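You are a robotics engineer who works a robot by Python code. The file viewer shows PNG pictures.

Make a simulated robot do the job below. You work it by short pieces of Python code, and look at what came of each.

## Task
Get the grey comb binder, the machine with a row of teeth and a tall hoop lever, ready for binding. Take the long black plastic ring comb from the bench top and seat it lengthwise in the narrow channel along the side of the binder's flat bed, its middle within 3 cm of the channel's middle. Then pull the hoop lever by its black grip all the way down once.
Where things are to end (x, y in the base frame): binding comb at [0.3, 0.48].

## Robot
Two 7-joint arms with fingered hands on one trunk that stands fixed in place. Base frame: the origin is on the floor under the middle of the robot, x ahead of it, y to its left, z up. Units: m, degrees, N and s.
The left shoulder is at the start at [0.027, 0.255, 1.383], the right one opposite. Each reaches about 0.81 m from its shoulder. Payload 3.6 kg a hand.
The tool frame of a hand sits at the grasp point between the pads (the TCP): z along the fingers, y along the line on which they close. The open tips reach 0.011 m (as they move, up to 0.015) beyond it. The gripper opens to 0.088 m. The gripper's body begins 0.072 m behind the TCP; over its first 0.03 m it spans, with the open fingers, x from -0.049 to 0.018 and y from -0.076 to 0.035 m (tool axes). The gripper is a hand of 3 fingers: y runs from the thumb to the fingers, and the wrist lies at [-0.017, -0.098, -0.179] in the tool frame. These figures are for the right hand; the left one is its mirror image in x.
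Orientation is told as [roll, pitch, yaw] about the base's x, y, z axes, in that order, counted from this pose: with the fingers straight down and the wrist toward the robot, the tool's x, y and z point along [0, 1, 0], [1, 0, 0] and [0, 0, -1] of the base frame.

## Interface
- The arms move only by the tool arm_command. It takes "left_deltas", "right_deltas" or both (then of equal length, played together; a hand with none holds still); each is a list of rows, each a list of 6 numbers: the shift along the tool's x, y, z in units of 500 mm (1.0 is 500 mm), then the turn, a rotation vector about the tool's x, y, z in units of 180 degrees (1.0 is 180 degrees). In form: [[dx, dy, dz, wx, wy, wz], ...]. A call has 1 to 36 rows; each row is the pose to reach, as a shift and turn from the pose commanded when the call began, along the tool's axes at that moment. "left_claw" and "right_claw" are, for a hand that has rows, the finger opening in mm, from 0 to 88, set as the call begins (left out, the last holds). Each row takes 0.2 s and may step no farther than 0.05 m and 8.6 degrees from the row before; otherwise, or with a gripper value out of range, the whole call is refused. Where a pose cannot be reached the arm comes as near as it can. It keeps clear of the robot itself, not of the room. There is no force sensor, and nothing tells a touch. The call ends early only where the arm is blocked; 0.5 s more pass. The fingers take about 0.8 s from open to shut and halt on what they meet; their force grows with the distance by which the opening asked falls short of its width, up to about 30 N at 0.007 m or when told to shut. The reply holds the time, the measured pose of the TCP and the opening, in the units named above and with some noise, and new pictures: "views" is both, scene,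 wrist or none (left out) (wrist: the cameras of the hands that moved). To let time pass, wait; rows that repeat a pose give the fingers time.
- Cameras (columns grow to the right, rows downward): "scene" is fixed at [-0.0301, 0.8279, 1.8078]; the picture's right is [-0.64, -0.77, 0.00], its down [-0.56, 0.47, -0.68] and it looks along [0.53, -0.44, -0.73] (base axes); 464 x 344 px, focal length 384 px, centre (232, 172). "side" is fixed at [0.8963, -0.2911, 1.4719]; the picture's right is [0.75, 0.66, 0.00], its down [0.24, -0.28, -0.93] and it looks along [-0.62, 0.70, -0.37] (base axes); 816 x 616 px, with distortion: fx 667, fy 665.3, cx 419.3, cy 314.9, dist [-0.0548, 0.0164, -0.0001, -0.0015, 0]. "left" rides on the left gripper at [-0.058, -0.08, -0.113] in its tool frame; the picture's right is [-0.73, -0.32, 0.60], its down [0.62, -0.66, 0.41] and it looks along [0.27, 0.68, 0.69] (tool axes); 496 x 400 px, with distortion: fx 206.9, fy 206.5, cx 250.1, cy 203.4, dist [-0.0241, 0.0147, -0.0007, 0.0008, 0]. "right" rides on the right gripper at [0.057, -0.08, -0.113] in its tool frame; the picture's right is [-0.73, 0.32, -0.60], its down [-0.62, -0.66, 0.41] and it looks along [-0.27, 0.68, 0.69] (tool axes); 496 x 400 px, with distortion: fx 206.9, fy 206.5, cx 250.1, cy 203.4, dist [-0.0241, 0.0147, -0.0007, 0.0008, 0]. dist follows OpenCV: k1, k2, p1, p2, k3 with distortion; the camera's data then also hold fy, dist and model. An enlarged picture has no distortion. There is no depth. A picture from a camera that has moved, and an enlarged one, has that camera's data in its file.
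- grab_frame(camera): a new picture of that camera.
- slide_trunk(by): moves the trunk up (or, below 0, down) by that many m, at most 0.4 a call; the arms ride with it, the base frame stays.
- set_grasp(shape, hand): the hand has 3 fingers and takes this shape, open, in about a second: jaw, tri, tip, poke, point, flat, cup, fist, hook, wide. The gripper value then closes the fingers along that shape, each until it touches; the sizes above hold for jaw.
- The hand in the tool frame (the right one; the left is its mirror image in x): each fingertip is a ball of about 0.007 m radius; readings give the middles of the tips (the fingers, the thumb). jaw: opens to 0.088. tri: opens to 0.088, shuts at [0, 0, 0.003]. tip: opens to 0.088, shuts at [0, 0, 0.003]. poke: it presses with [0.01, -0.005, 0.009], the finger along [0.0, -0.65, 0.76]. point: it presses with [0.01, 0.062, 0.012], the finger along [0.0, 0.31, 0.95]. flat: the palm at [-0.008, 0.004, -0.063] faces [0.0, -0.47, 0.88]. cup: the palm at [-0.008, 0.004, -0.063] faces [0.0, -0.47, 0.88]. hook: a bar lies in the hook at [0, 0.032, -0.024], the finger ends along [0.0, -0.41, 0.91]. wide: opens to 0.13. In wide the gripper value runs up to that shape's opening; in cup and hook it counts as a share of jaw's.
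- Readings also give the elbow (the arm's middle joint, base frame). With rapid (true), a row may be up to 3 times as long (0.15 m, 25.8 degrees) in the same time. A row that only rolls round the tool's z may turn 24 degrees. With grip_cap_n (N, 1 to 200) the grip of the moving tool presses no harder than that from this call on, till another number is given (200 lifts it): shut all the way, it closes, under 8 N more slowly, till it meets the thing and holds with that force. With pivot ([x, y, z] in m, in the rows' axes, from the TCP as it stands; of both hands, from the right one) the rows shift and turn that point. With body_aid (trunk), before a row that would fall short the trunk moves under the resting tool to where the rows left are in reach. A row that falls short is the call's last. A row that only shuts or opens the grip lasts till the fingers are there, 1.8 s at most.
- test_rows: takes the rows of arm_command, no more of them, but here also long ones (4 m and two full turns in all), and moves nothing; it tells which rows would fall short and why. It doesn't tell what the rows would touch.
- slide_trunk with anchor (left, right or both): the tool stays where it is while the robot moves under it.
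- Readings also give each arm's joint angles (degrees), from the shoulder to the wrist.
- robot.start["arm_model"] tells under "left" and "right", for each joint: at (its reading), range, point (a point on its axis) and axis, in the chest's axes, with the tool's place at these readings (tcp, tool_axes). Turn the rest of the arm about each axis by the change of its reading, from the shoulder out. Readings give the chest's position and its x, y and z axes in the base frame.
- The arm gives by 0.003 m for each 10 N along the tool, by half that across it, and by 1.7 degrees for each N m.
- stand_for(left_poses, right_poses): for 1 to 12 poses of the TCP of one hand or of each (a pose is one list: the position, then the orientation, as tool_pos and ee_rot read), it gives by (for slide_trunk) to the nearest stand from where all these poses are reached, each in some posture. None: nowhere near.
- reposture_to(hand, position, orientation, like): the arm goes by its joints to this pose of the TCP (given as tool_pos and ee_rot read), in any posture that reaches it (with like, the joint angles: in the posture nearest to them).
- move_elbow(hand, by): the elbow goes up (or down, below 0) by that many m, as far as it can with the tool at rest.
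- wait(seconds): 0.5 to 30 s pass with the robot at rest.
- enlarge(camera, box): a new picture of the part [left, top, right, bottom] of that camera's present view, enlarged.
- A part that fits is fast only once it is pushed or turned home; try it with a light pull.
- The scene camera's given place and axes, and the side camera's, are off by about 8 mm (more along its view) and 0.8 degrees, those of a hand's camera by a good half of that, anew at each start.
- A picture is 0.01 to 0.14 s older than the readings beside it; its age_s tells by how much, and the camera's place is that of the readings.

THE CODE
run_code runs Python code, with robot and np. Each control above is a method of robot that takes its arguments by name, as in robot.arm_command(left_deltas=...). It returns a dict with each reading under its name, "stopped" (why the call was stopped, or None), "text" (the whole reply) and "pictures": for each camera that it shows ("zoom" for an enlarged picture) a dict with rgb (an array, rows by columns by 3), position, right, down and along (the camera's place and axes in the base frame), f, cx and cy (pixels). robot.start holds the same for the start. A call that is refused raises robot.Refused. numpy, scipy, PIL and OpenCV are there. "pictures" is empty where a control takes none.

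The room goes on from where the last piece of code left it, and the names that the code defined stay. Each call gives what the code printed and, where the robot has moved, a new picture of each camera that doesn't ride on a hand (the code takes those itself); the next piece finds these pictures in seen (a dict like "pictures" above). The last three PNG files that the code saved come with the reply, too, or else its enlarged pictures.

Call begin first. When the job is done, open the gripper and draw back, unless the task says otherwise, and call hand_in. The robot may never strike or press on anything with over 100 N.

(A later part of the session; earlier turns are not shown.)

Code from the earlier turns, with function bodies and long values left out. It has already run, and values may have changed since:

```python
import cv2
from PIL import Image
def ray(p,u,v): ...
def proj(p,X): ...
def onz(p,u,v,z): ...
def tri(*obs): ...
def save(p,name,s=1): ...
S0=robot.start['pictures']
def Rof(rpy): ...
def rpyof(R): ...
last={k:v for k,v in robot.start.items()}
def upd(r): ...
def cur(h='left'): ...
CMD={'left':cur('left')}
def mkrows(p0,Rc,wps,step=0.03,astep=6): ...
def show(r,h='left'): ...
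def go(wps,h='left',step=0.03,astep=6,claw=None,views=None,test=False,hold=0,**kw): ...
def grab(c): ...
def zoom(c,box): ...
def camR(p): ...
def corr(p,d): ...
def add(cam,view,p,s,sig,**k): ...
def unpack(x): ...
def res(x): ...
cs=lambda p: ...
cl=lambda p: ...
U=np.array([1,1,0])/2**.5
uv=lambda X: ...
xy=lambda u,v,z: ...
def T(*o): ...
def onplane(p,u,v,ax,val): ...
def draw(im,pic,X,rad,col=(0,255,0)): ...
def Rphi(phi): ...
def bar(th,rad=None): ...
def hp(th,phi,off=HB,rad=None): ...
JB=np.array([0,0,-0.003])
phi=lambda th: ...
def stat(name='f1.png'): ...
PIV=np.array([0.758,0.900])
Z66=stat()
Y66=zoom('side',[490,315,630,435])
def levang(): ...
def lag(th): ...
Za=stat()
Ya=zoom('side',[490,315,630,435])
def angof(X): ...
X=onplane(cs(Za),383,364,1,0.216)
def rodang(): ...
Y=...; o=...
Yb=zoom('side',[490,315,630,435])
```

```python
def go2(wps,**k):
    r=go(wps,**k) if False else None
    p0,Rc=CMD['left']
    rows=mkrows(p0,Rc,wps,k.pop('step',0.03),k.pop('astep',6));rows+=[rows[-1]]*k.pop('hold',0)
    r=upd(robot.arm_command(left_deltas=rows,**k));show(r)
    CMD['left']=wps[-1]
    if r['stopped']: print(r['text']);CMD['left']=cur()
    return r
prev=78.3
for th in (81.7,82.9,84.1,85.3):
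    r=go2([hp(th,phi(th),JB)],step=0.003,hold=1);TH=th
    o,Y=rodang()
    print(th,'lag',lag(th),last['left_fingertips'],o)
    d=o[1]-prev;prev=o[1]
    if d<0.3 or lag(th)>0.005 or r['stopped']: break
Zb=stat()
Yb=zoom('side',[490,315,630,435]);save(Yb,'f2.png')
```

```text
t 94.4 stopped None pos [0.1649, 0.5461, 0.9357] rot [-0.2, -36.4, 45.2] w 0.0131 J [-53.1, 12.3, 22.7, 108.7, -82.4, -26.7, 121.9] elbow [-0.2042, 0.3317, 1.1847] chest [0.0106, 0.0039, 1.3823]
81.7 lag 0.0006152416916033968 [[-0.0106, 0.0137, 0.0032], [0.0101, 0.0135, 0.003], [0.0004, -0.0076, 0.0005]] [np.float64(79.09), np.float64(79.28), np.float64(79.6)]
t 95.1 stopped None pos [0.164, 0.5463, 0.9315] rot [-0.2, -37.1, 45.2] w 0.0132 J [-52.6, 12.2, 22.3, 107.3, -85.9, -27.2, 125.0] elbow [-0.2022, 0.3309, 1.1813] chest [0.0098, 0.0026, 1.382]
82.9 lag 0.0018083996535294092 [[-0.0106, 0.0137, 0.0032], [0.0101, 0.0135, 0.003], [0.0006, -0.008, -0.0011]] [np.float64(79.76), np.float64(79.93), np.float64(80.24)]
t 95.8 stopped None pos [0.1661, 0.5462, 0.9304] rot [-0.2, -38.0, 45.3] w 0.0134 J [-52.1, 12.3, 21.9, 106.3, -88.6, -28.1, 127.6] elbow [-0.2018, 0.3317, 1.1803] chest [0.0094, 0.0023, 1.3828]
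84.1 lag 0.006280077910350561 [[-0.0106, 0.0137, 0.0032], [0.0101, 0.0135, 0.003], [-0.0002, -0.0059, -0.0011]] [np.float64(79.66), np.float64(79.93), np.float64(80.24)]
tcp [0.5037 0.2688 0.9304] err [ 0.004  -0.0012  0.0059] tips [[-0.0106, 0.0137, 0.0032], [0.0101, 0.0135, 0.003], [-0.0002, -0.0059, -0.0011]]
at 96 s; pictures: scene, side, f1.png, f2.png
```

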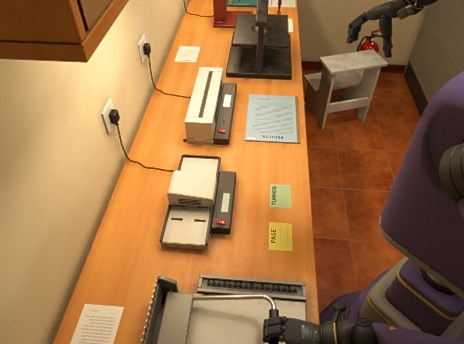

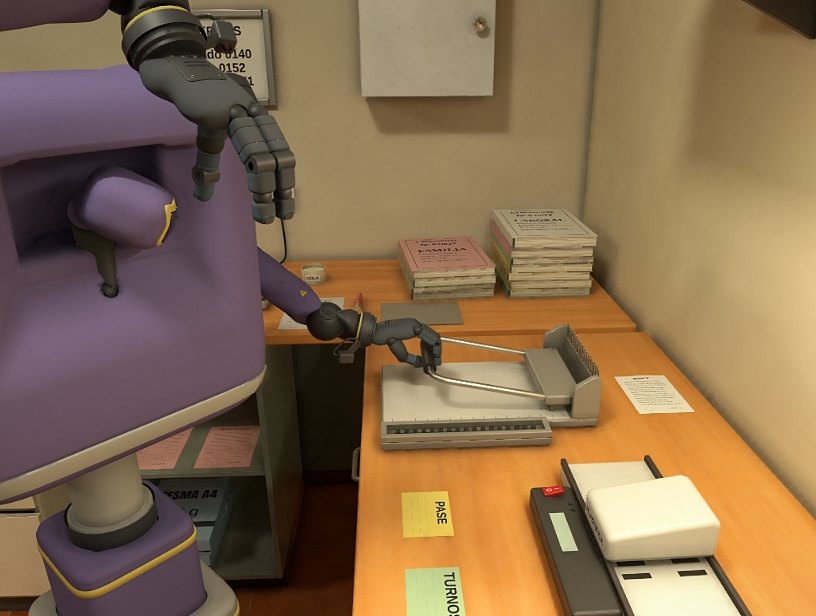

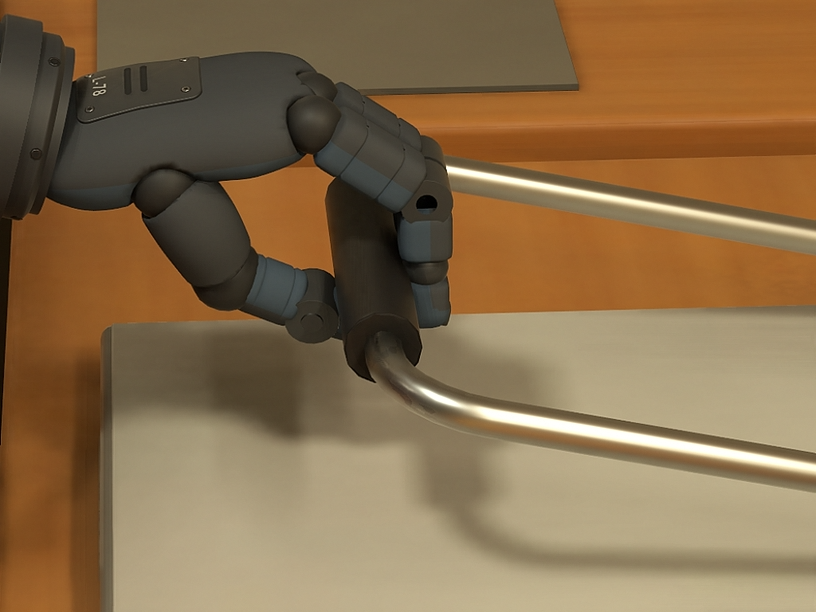

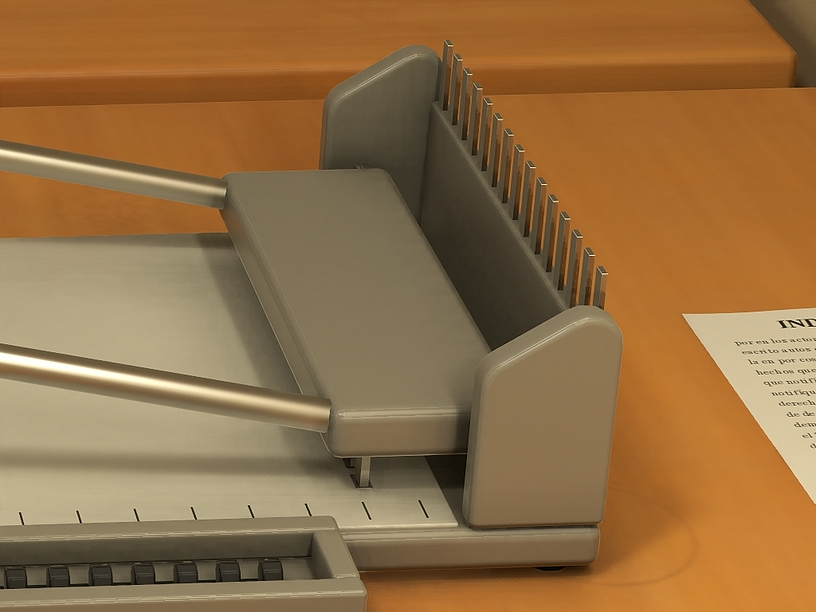

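```python
Yp=Y
for th in (85.0,):
    r=go2([hp(th,phi(th),JB)],step=0.002,hold=3);TH=th
    o,Y=rodang()
    print(th,'lag',lag(th),last['left_fingertips'],o)
def shift(A,Bq,box):
    l,t,rr,b=box
    a=A['rgb'][t:b,l:rr].mean(2).astype(np.float32);c=Bq['rgb'][t:b,l:rr].mean(2).astype(np.float32)
    return cv2.phaseCorrelate(a,c)
def cent(Y,col):
    s=Y['rgb'][:,col-10:col+11].astype(float).mean((1,2));k=200+int(np.argmax(s[200:450]));w=np.clip(s[k-8:k+9]-s[k]*0.85,0,None);return (w@np.arange(k-8,k+9))/w.sum()
print([(cent(Yp,c),cent(Y,c)) for c in (200,260,320)])
Zb=stat()
save(Y,'f2.png')
```

```text
t 97.2 stopped None pos [0.1667, 0.5485, 0.9235] rot [-0.4, -38.2, 45.1] w 0.0127 J [-51.5, 13.0, 21.0, 104.4, -91.4, -28.8, 130.9] elbow [-0.1995, 0.3362, 1.1812] chest [0.0116, 0.0058, 1.3817]
85.0 lag 0.003625146031654816 [[-0.0097, 0.0131, 0.0023], [0.0104, 0.0135, 0.003], [-0.0004, 0.0001, -0.0036]] [np.float64(79.76), np.float64(79.93), np.float64(80.37)]
[(np.float64(286.21420668580913), np.float64(286.1964262234727)), (np.float64(296.2622276029056), np.float64(296.25300396953116)), (np.float64(306.259978797731), np.float64(306.26430257107245))]
tcp [0.5057 0.27   0.9235] err [ 0.0064 -0.      0.0031] tips [[-0.0097, 0.0131, 0.0023], [0.0104, 0.0135, 0.003], [-0.0004, 0.0001, -0.0036]]
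at 97 s; pictures: scene, side, f1.png, f2.png
```

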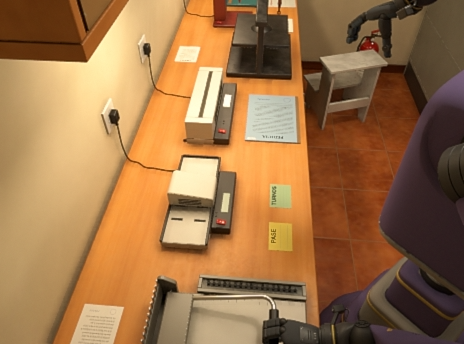

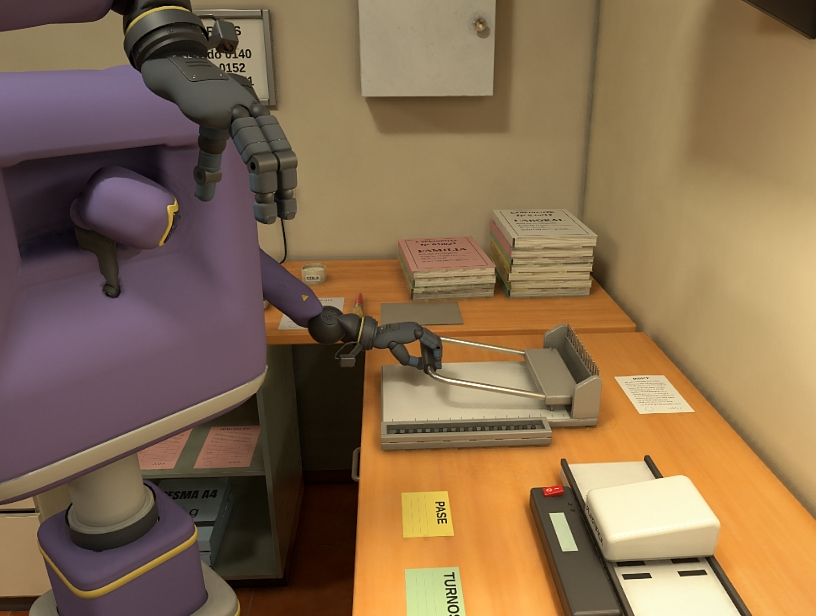

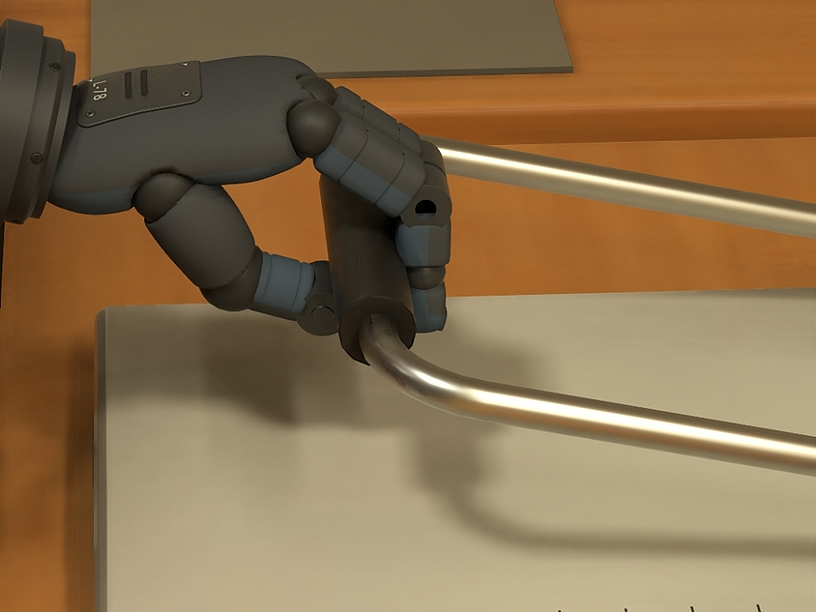

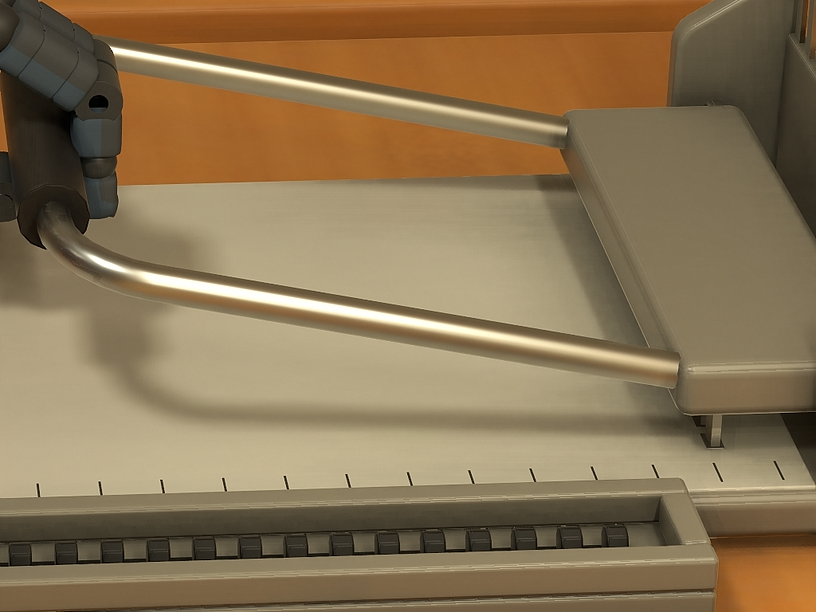

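```python
p,R=CMD['left']
r=go2([(p+np.array([0,0,0.004]),R)],step=0.002,hold=1)
print(rodang()[0],uv(cur()[0]))
r=go2([CMD['left']],left_claw=30,hold=5)
o,Y=rodang();print(o,uv(cur()[0]),uv(cur()[0]-CMD['left'][0]))
Zb=stat()
W=grab('left');save(W,'f2.png',2)
```

```text
t 98.1 stopped None pos [0.1663, 0.5491, 0.9246] rot [-0.4, -38.0, 45.2] w 0.012 J [-51.6, 12.7, 21.3, 105.0, -90.4, -28.4, 129.7] elbow [-0.1943, 0.3339, 1.1749] chest [0.0115, 0.0059, 1.3816]
[np.float64(79.57), np.float64(79.93), np.float64(80.24)] [0.5059 0.2707 0.9246]
t 100.3 stopped None pos [0.1637, 0.5438, 0.9254] rot [-0.5, -37.8, 45.2] w 0.0318 J [-52.1, 12.4, 21.1, 105.3, -90.6, -28.5, 129.9] elbow [-0.1976, 0.3324, 1.1803] chest [0.0103, 0.0041, 1.3828]
[np.float64(78.51), np.float64(78.84), np.float64(79.22)] [0.5003 0.2688 0.9254] [ 0.0009 -0.0012  0.001 ]
tcp [0.5003 0.2688 0.9254] err [ 0.0009 -0.0012  0.001 ] tips [[-0.0096, 0.0242, 0.0037], [0.0103, 0.0242, 0.004], [-0.0002, -0.0229, 0.001]]
at 100 s; pictures: scene, side, f1.png, f2.png
```

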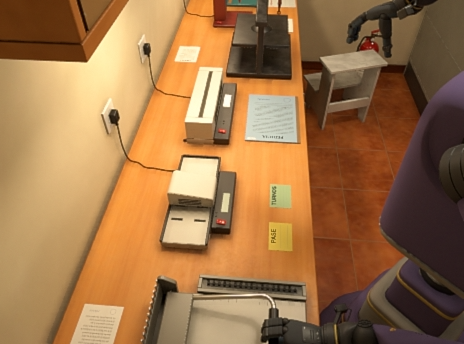

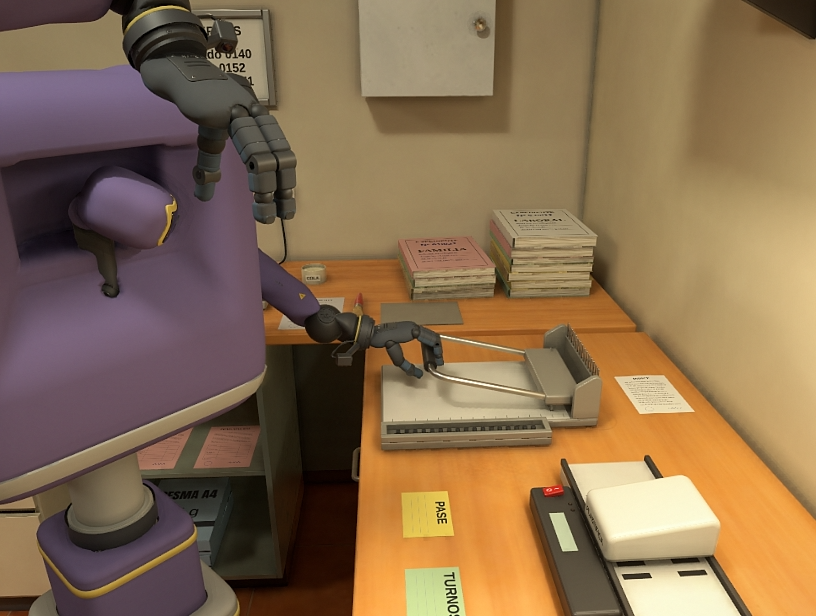

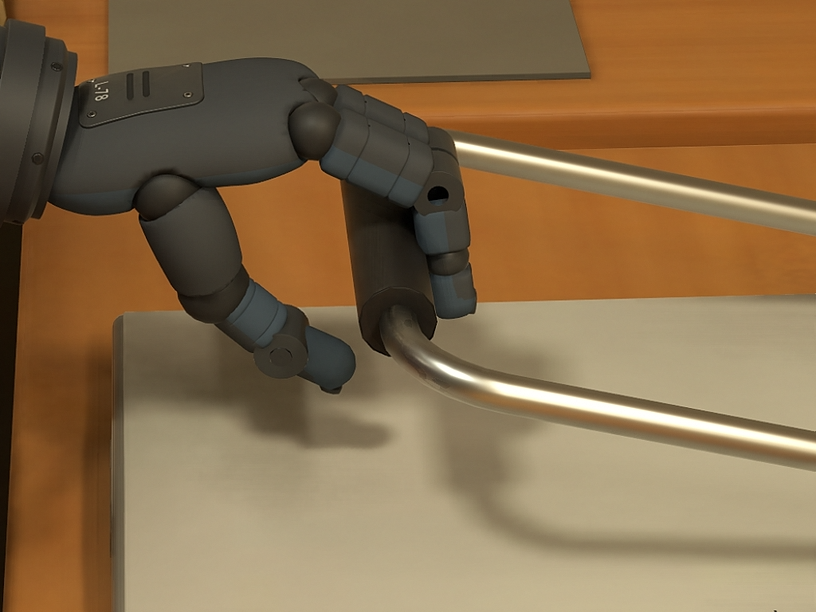

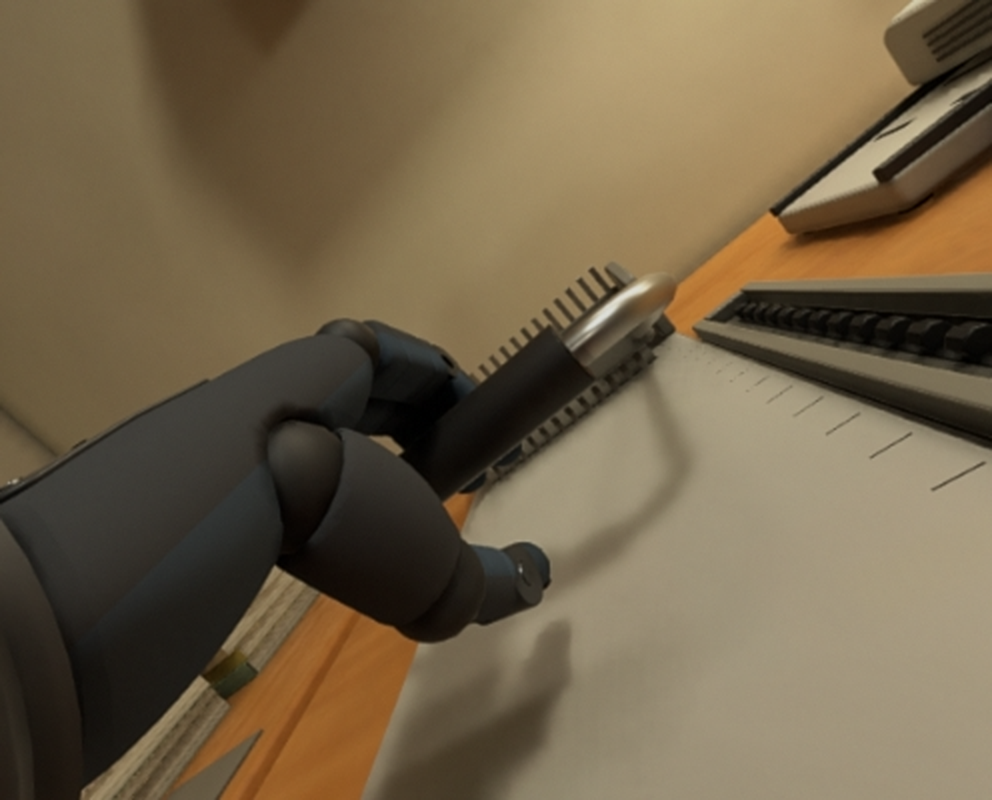

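```python
CB=np.array([0,0.016,-0.0205])
ph2=lambda th:37.8*th/78.6
print(uv(hp(78.6,37.8,CB)[0]),uv(CMD['left'][0]))
r=go2([hp(th,ph2(th),CB) for th in (77.6,76.6,75.6,74.6)],hold=2)
o,Y=rodang();print(o)
Zb=stat()
```

```text
[0.5016 0.27   0.9257] [0.4993 0.27   0.9244]
t 101.7 stopped None pos [0.1656, 0.5466, 0.9426] rot [-0.5, -35.8, 45.2] w 0.0308 J [-53.7, 12.3, 23.8, 110.3, -78.7, -25.5, 118.7] elbow [-0.2068, 0.334, 1.1848] chest [0.0099, 0.0037, 1.3828]
[np.float64(74.58), np.float64(74.72), np.float64(75.12)]
tcp [0.5036 0.2694 0.9426] err [-0.0013 -0.0006 -0.0009] tips [[-0.0101, 0.0228, 0.0038], [0.0102, 0.0231, 0.0037], [-0.0002, -0.0229, 0.001]]
at 102 s; pictures: scene, side, f1.png
```

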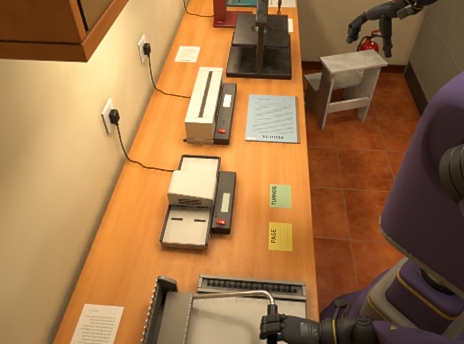

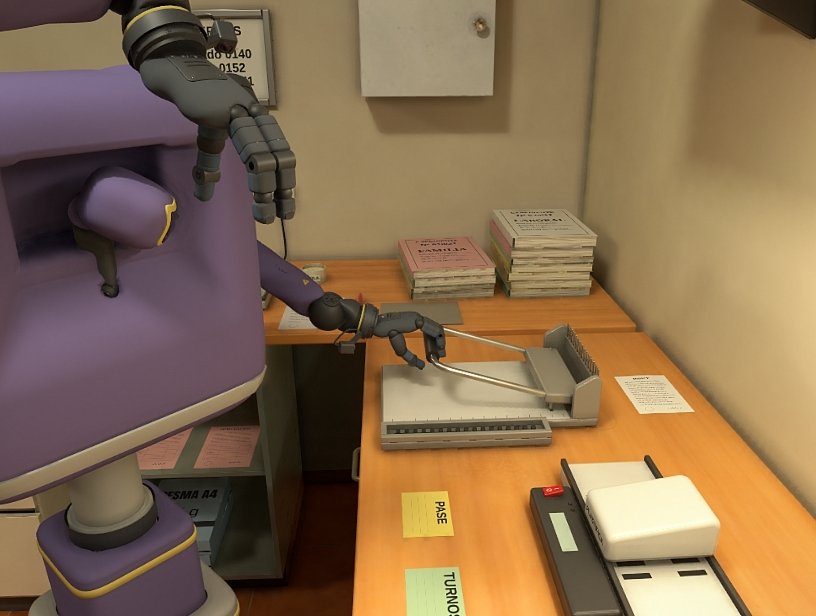

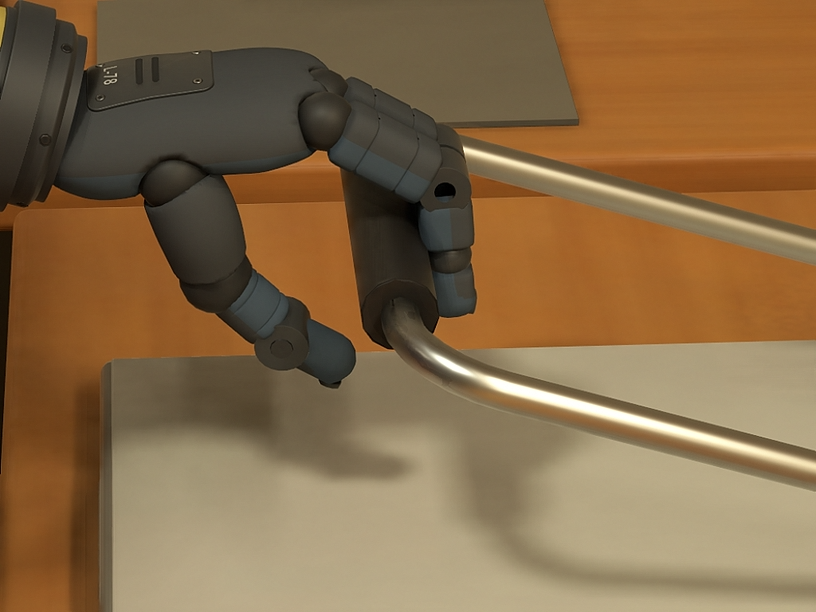

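```python
wp=[hp(th,ph2(th),CB) for th in np.arange(72,29,-2)]
rr=go(wp,test=True)
if 'every row is in reach' in rr['text']:
    r=go2(wp,hold=1)
Zb=stat()
```

```text
every row is in reach
left fingertips at the last pose, as now bent (base frame): [[0.266, 0.633, 1.101], [0.252, 0.647, 1.101], [0.227, 0.608, 1.091]]
t 106.5 stopped None pos [0.244, 0.6234, 1.0992] rot [-0.5, -14.3, 45.2] w 0.0312 J [-64.1, 44.0, 54.3, 125.5, 24.3, -50.9, 57.5] elbow [-0.1524, 0.4888, 1.2792] chest [0.0097, 0.0036, 1.3848]
tcp [0.6133 0.2683 1.0992] err [-0.0035 -0.0017 -0.0034] tips [[-0.0104, 0.0233, 0.0039], [0.0106, 0.0233, 0.0028], [-0.0002, -0.0229, 0.001]]
at 106 s; pictures: scene, side, f1.png
```

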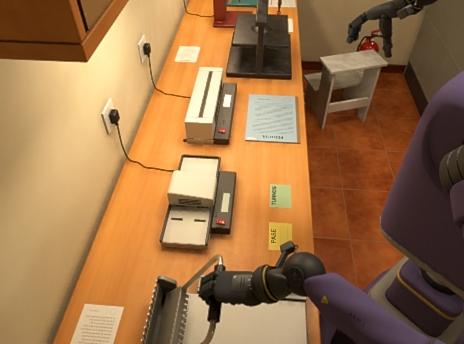

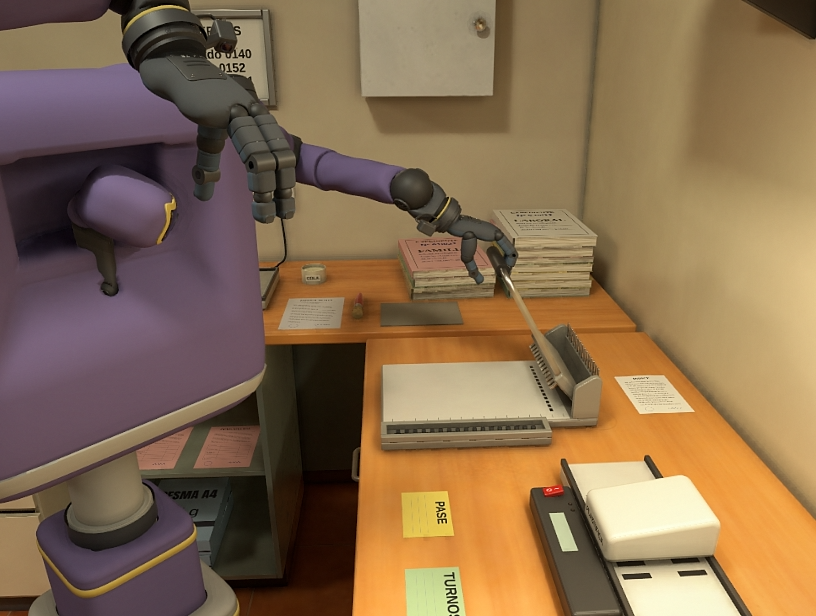

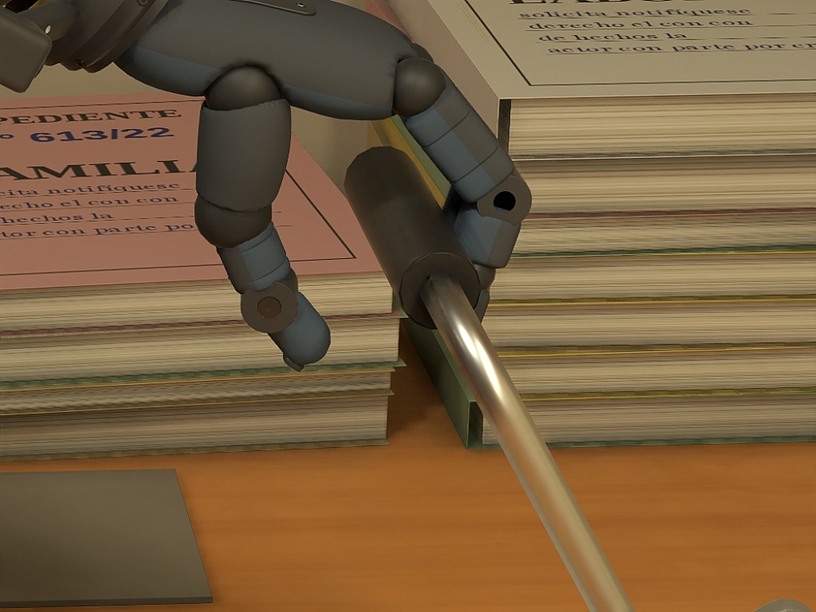

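```python
RAD=0.2645
wp=[hp(th,max(0,ph2(th)),CB) for th in np.arange(28,0.9,-1.5)]
wp+=[(xy(0.745,0.27,1.148),Rphi(0))]
rr=go(wp,test=True,step=0.008)
if 'every row is in reach' in rr['text']:
    r=go2(wp,hold=1,step=0.008)
    r=go2([(xy(0.752,0.27,1.15),Rphi(0))],left_claw=64,hold=4,step=0.004)
Zb=stat()
```

```text
every row is in reach
left fingertips at the last pose, as now bent (base frame): [[0.356, 0.723, 1.141], [0.342, 0.737, 1.141], [0.317, 0.698, 1.142]]
t 111.9 stopped None pos [0.3343, 0.7152, 1.144] rot [-0.3, 0.2, 44.7] w 0.0317 J [-42.3, 69.2, 50.6, 91.1, 55.7, -63.5, 33.6] elbow [-0.021, 0.5546, 1.3071] chest [0.01, 0.0032, 1.3833]
t 113.3 stopped None pos [0.3378, 0.7185, 1.1457] rot [-0.3, 0.2, 44.7] w 0.0614 J [-41.8, 70.4, 49.8, 89.4, 56.5, -62.9, 33.3] elbow [-0.0175, 0.5575, 1.3087] chest [0.01, 0.0032, 1.3833]
tcp [0.7469 0.2692 1.1457] err [-0.0051 -0.0008 -0.0043] tips [[-0.0096, 0.0388, 0.0026], [0.01, 0.0378, 0.003], [0.0002, -0.04, 0.0022]]
at 113 s; pictures: scene, side, f1.png
```

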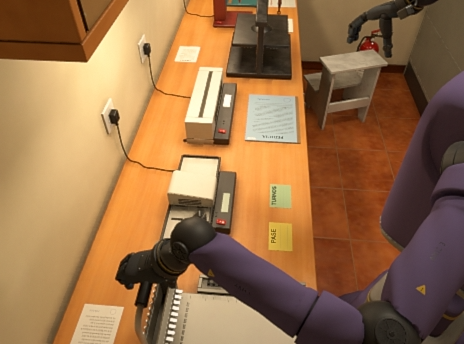

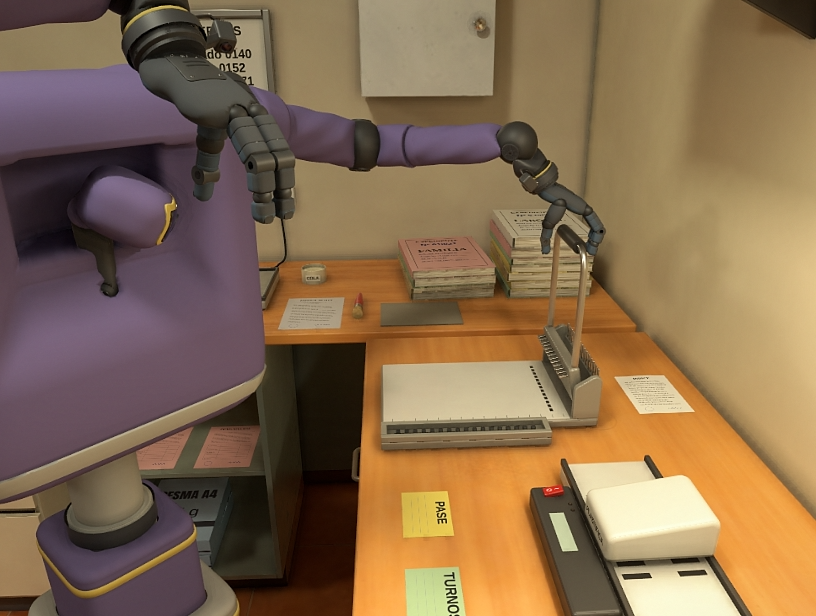

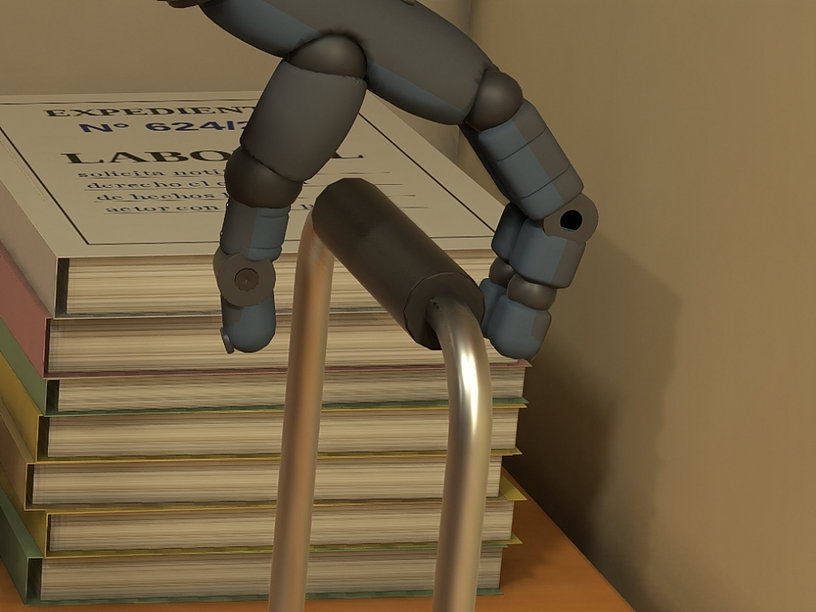

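```python
wp=[(xy(0.753,0.27,1.25),Rphi(0)),(xy(0.60,0.12,1.28),[0,0,25]),([0.39,0.42,1.30],[0,0,0])]
wp=[(np.array(p),Rof(R) if np.ndim(R)==1 else R) for p,R in wp]
rr=go(wp,test=True,step=0.02)
if 'every row is in reach' in rr['text']:
    r=go2(wp[:1],step=0.015)
    r=go2(wp[1:],step=0.025,left_claw=88)
upd(robot.wait(seconds=2))
K1=zoom('side',[370,380,570,470]);save(K1,'k1.png')
K2=grab('left');K3=zoom('left',[296,240,496,400]);save(K3,'k3.png',2)
K4=grab('side')
d=np.abs(K4['rgb'].astype(int)-S0['side']['rgb'].astype(int)).mean(2)
Image.fromarray(np.clip(d*4,0,255).astype(np.uint8)).save('diff.png')
a=onz(cs(K1),114,332,.877);b=onz(cs(K1),665,315,.877);print(a,b,(a+b)/2)
```

```text
every row is in reach
left fingertips at the last pose, as now bent (base frame): [[0.425, 0.407, 1.295], [0.425, 0.427, 1.295], [0.346, 0.417, 1.296]]
t 115.1 stopped None pos [0.3388, 0.72, 1.2462] rot [-0.4, 0.2, 44.7] w 0.0616 J [-37.1, 74.5, 61.4, 89.1, 59.3, -78.5, 27.8] elbow [0.0029, 0.5623, 1.3278] chest [0.0101, 0.0031, 1.3833]
t 118.4 stopped None pos [0.3856, 0.4163, 1.2986] rot [-0.3, 0.1, 0.0] w 0.0878 J [-35.6, 87.9, 58.2, 125.3, 80.6, -77.7, 34.4] elbow [0.0485, 0.5675, 1.3835] chest [0.0108, 0.001, 1.38]
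[0.2237 0.4001 0.877 ] [0.3854 0.5618 0.877 ] [0.3045 0.481  0.877 ]
at 120 s; pictures: scene, side, k1.png, k3.png, diff.png
```

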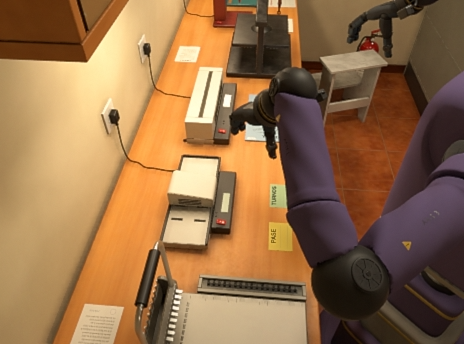

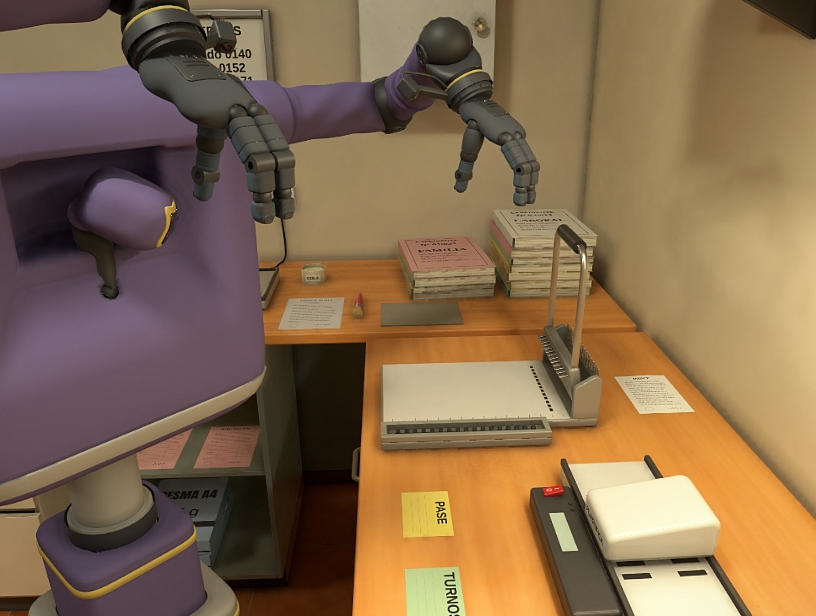

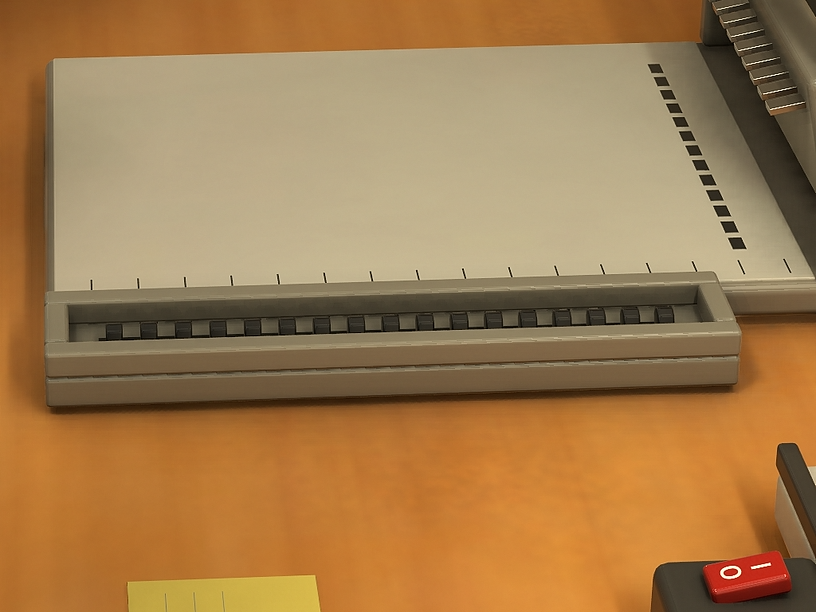

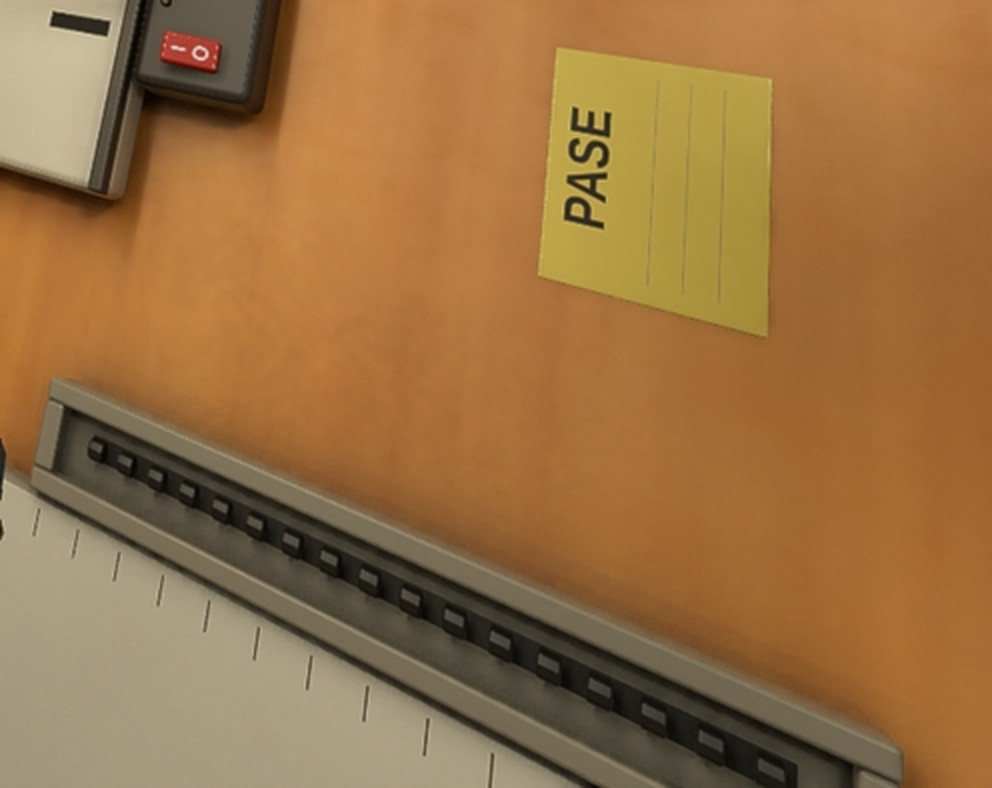

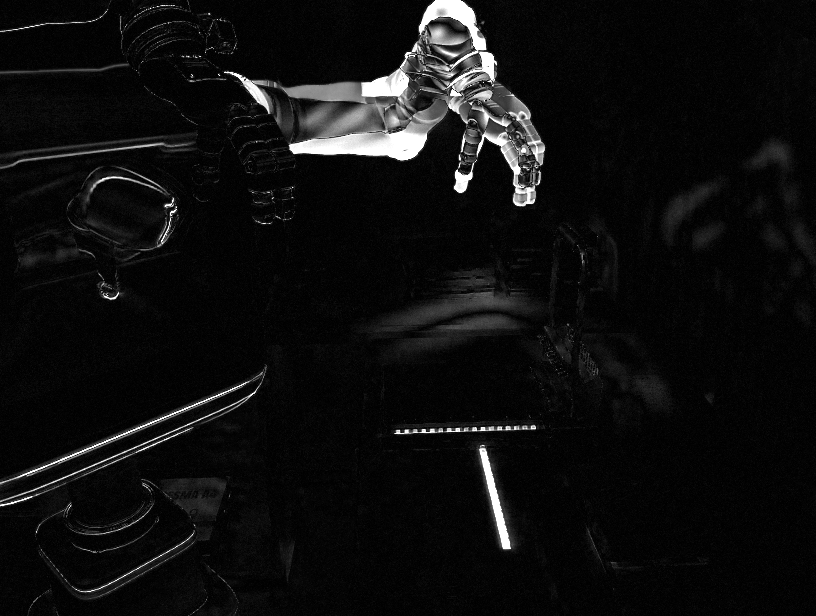

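Request:
hand_in()

```text
Handed in.
```

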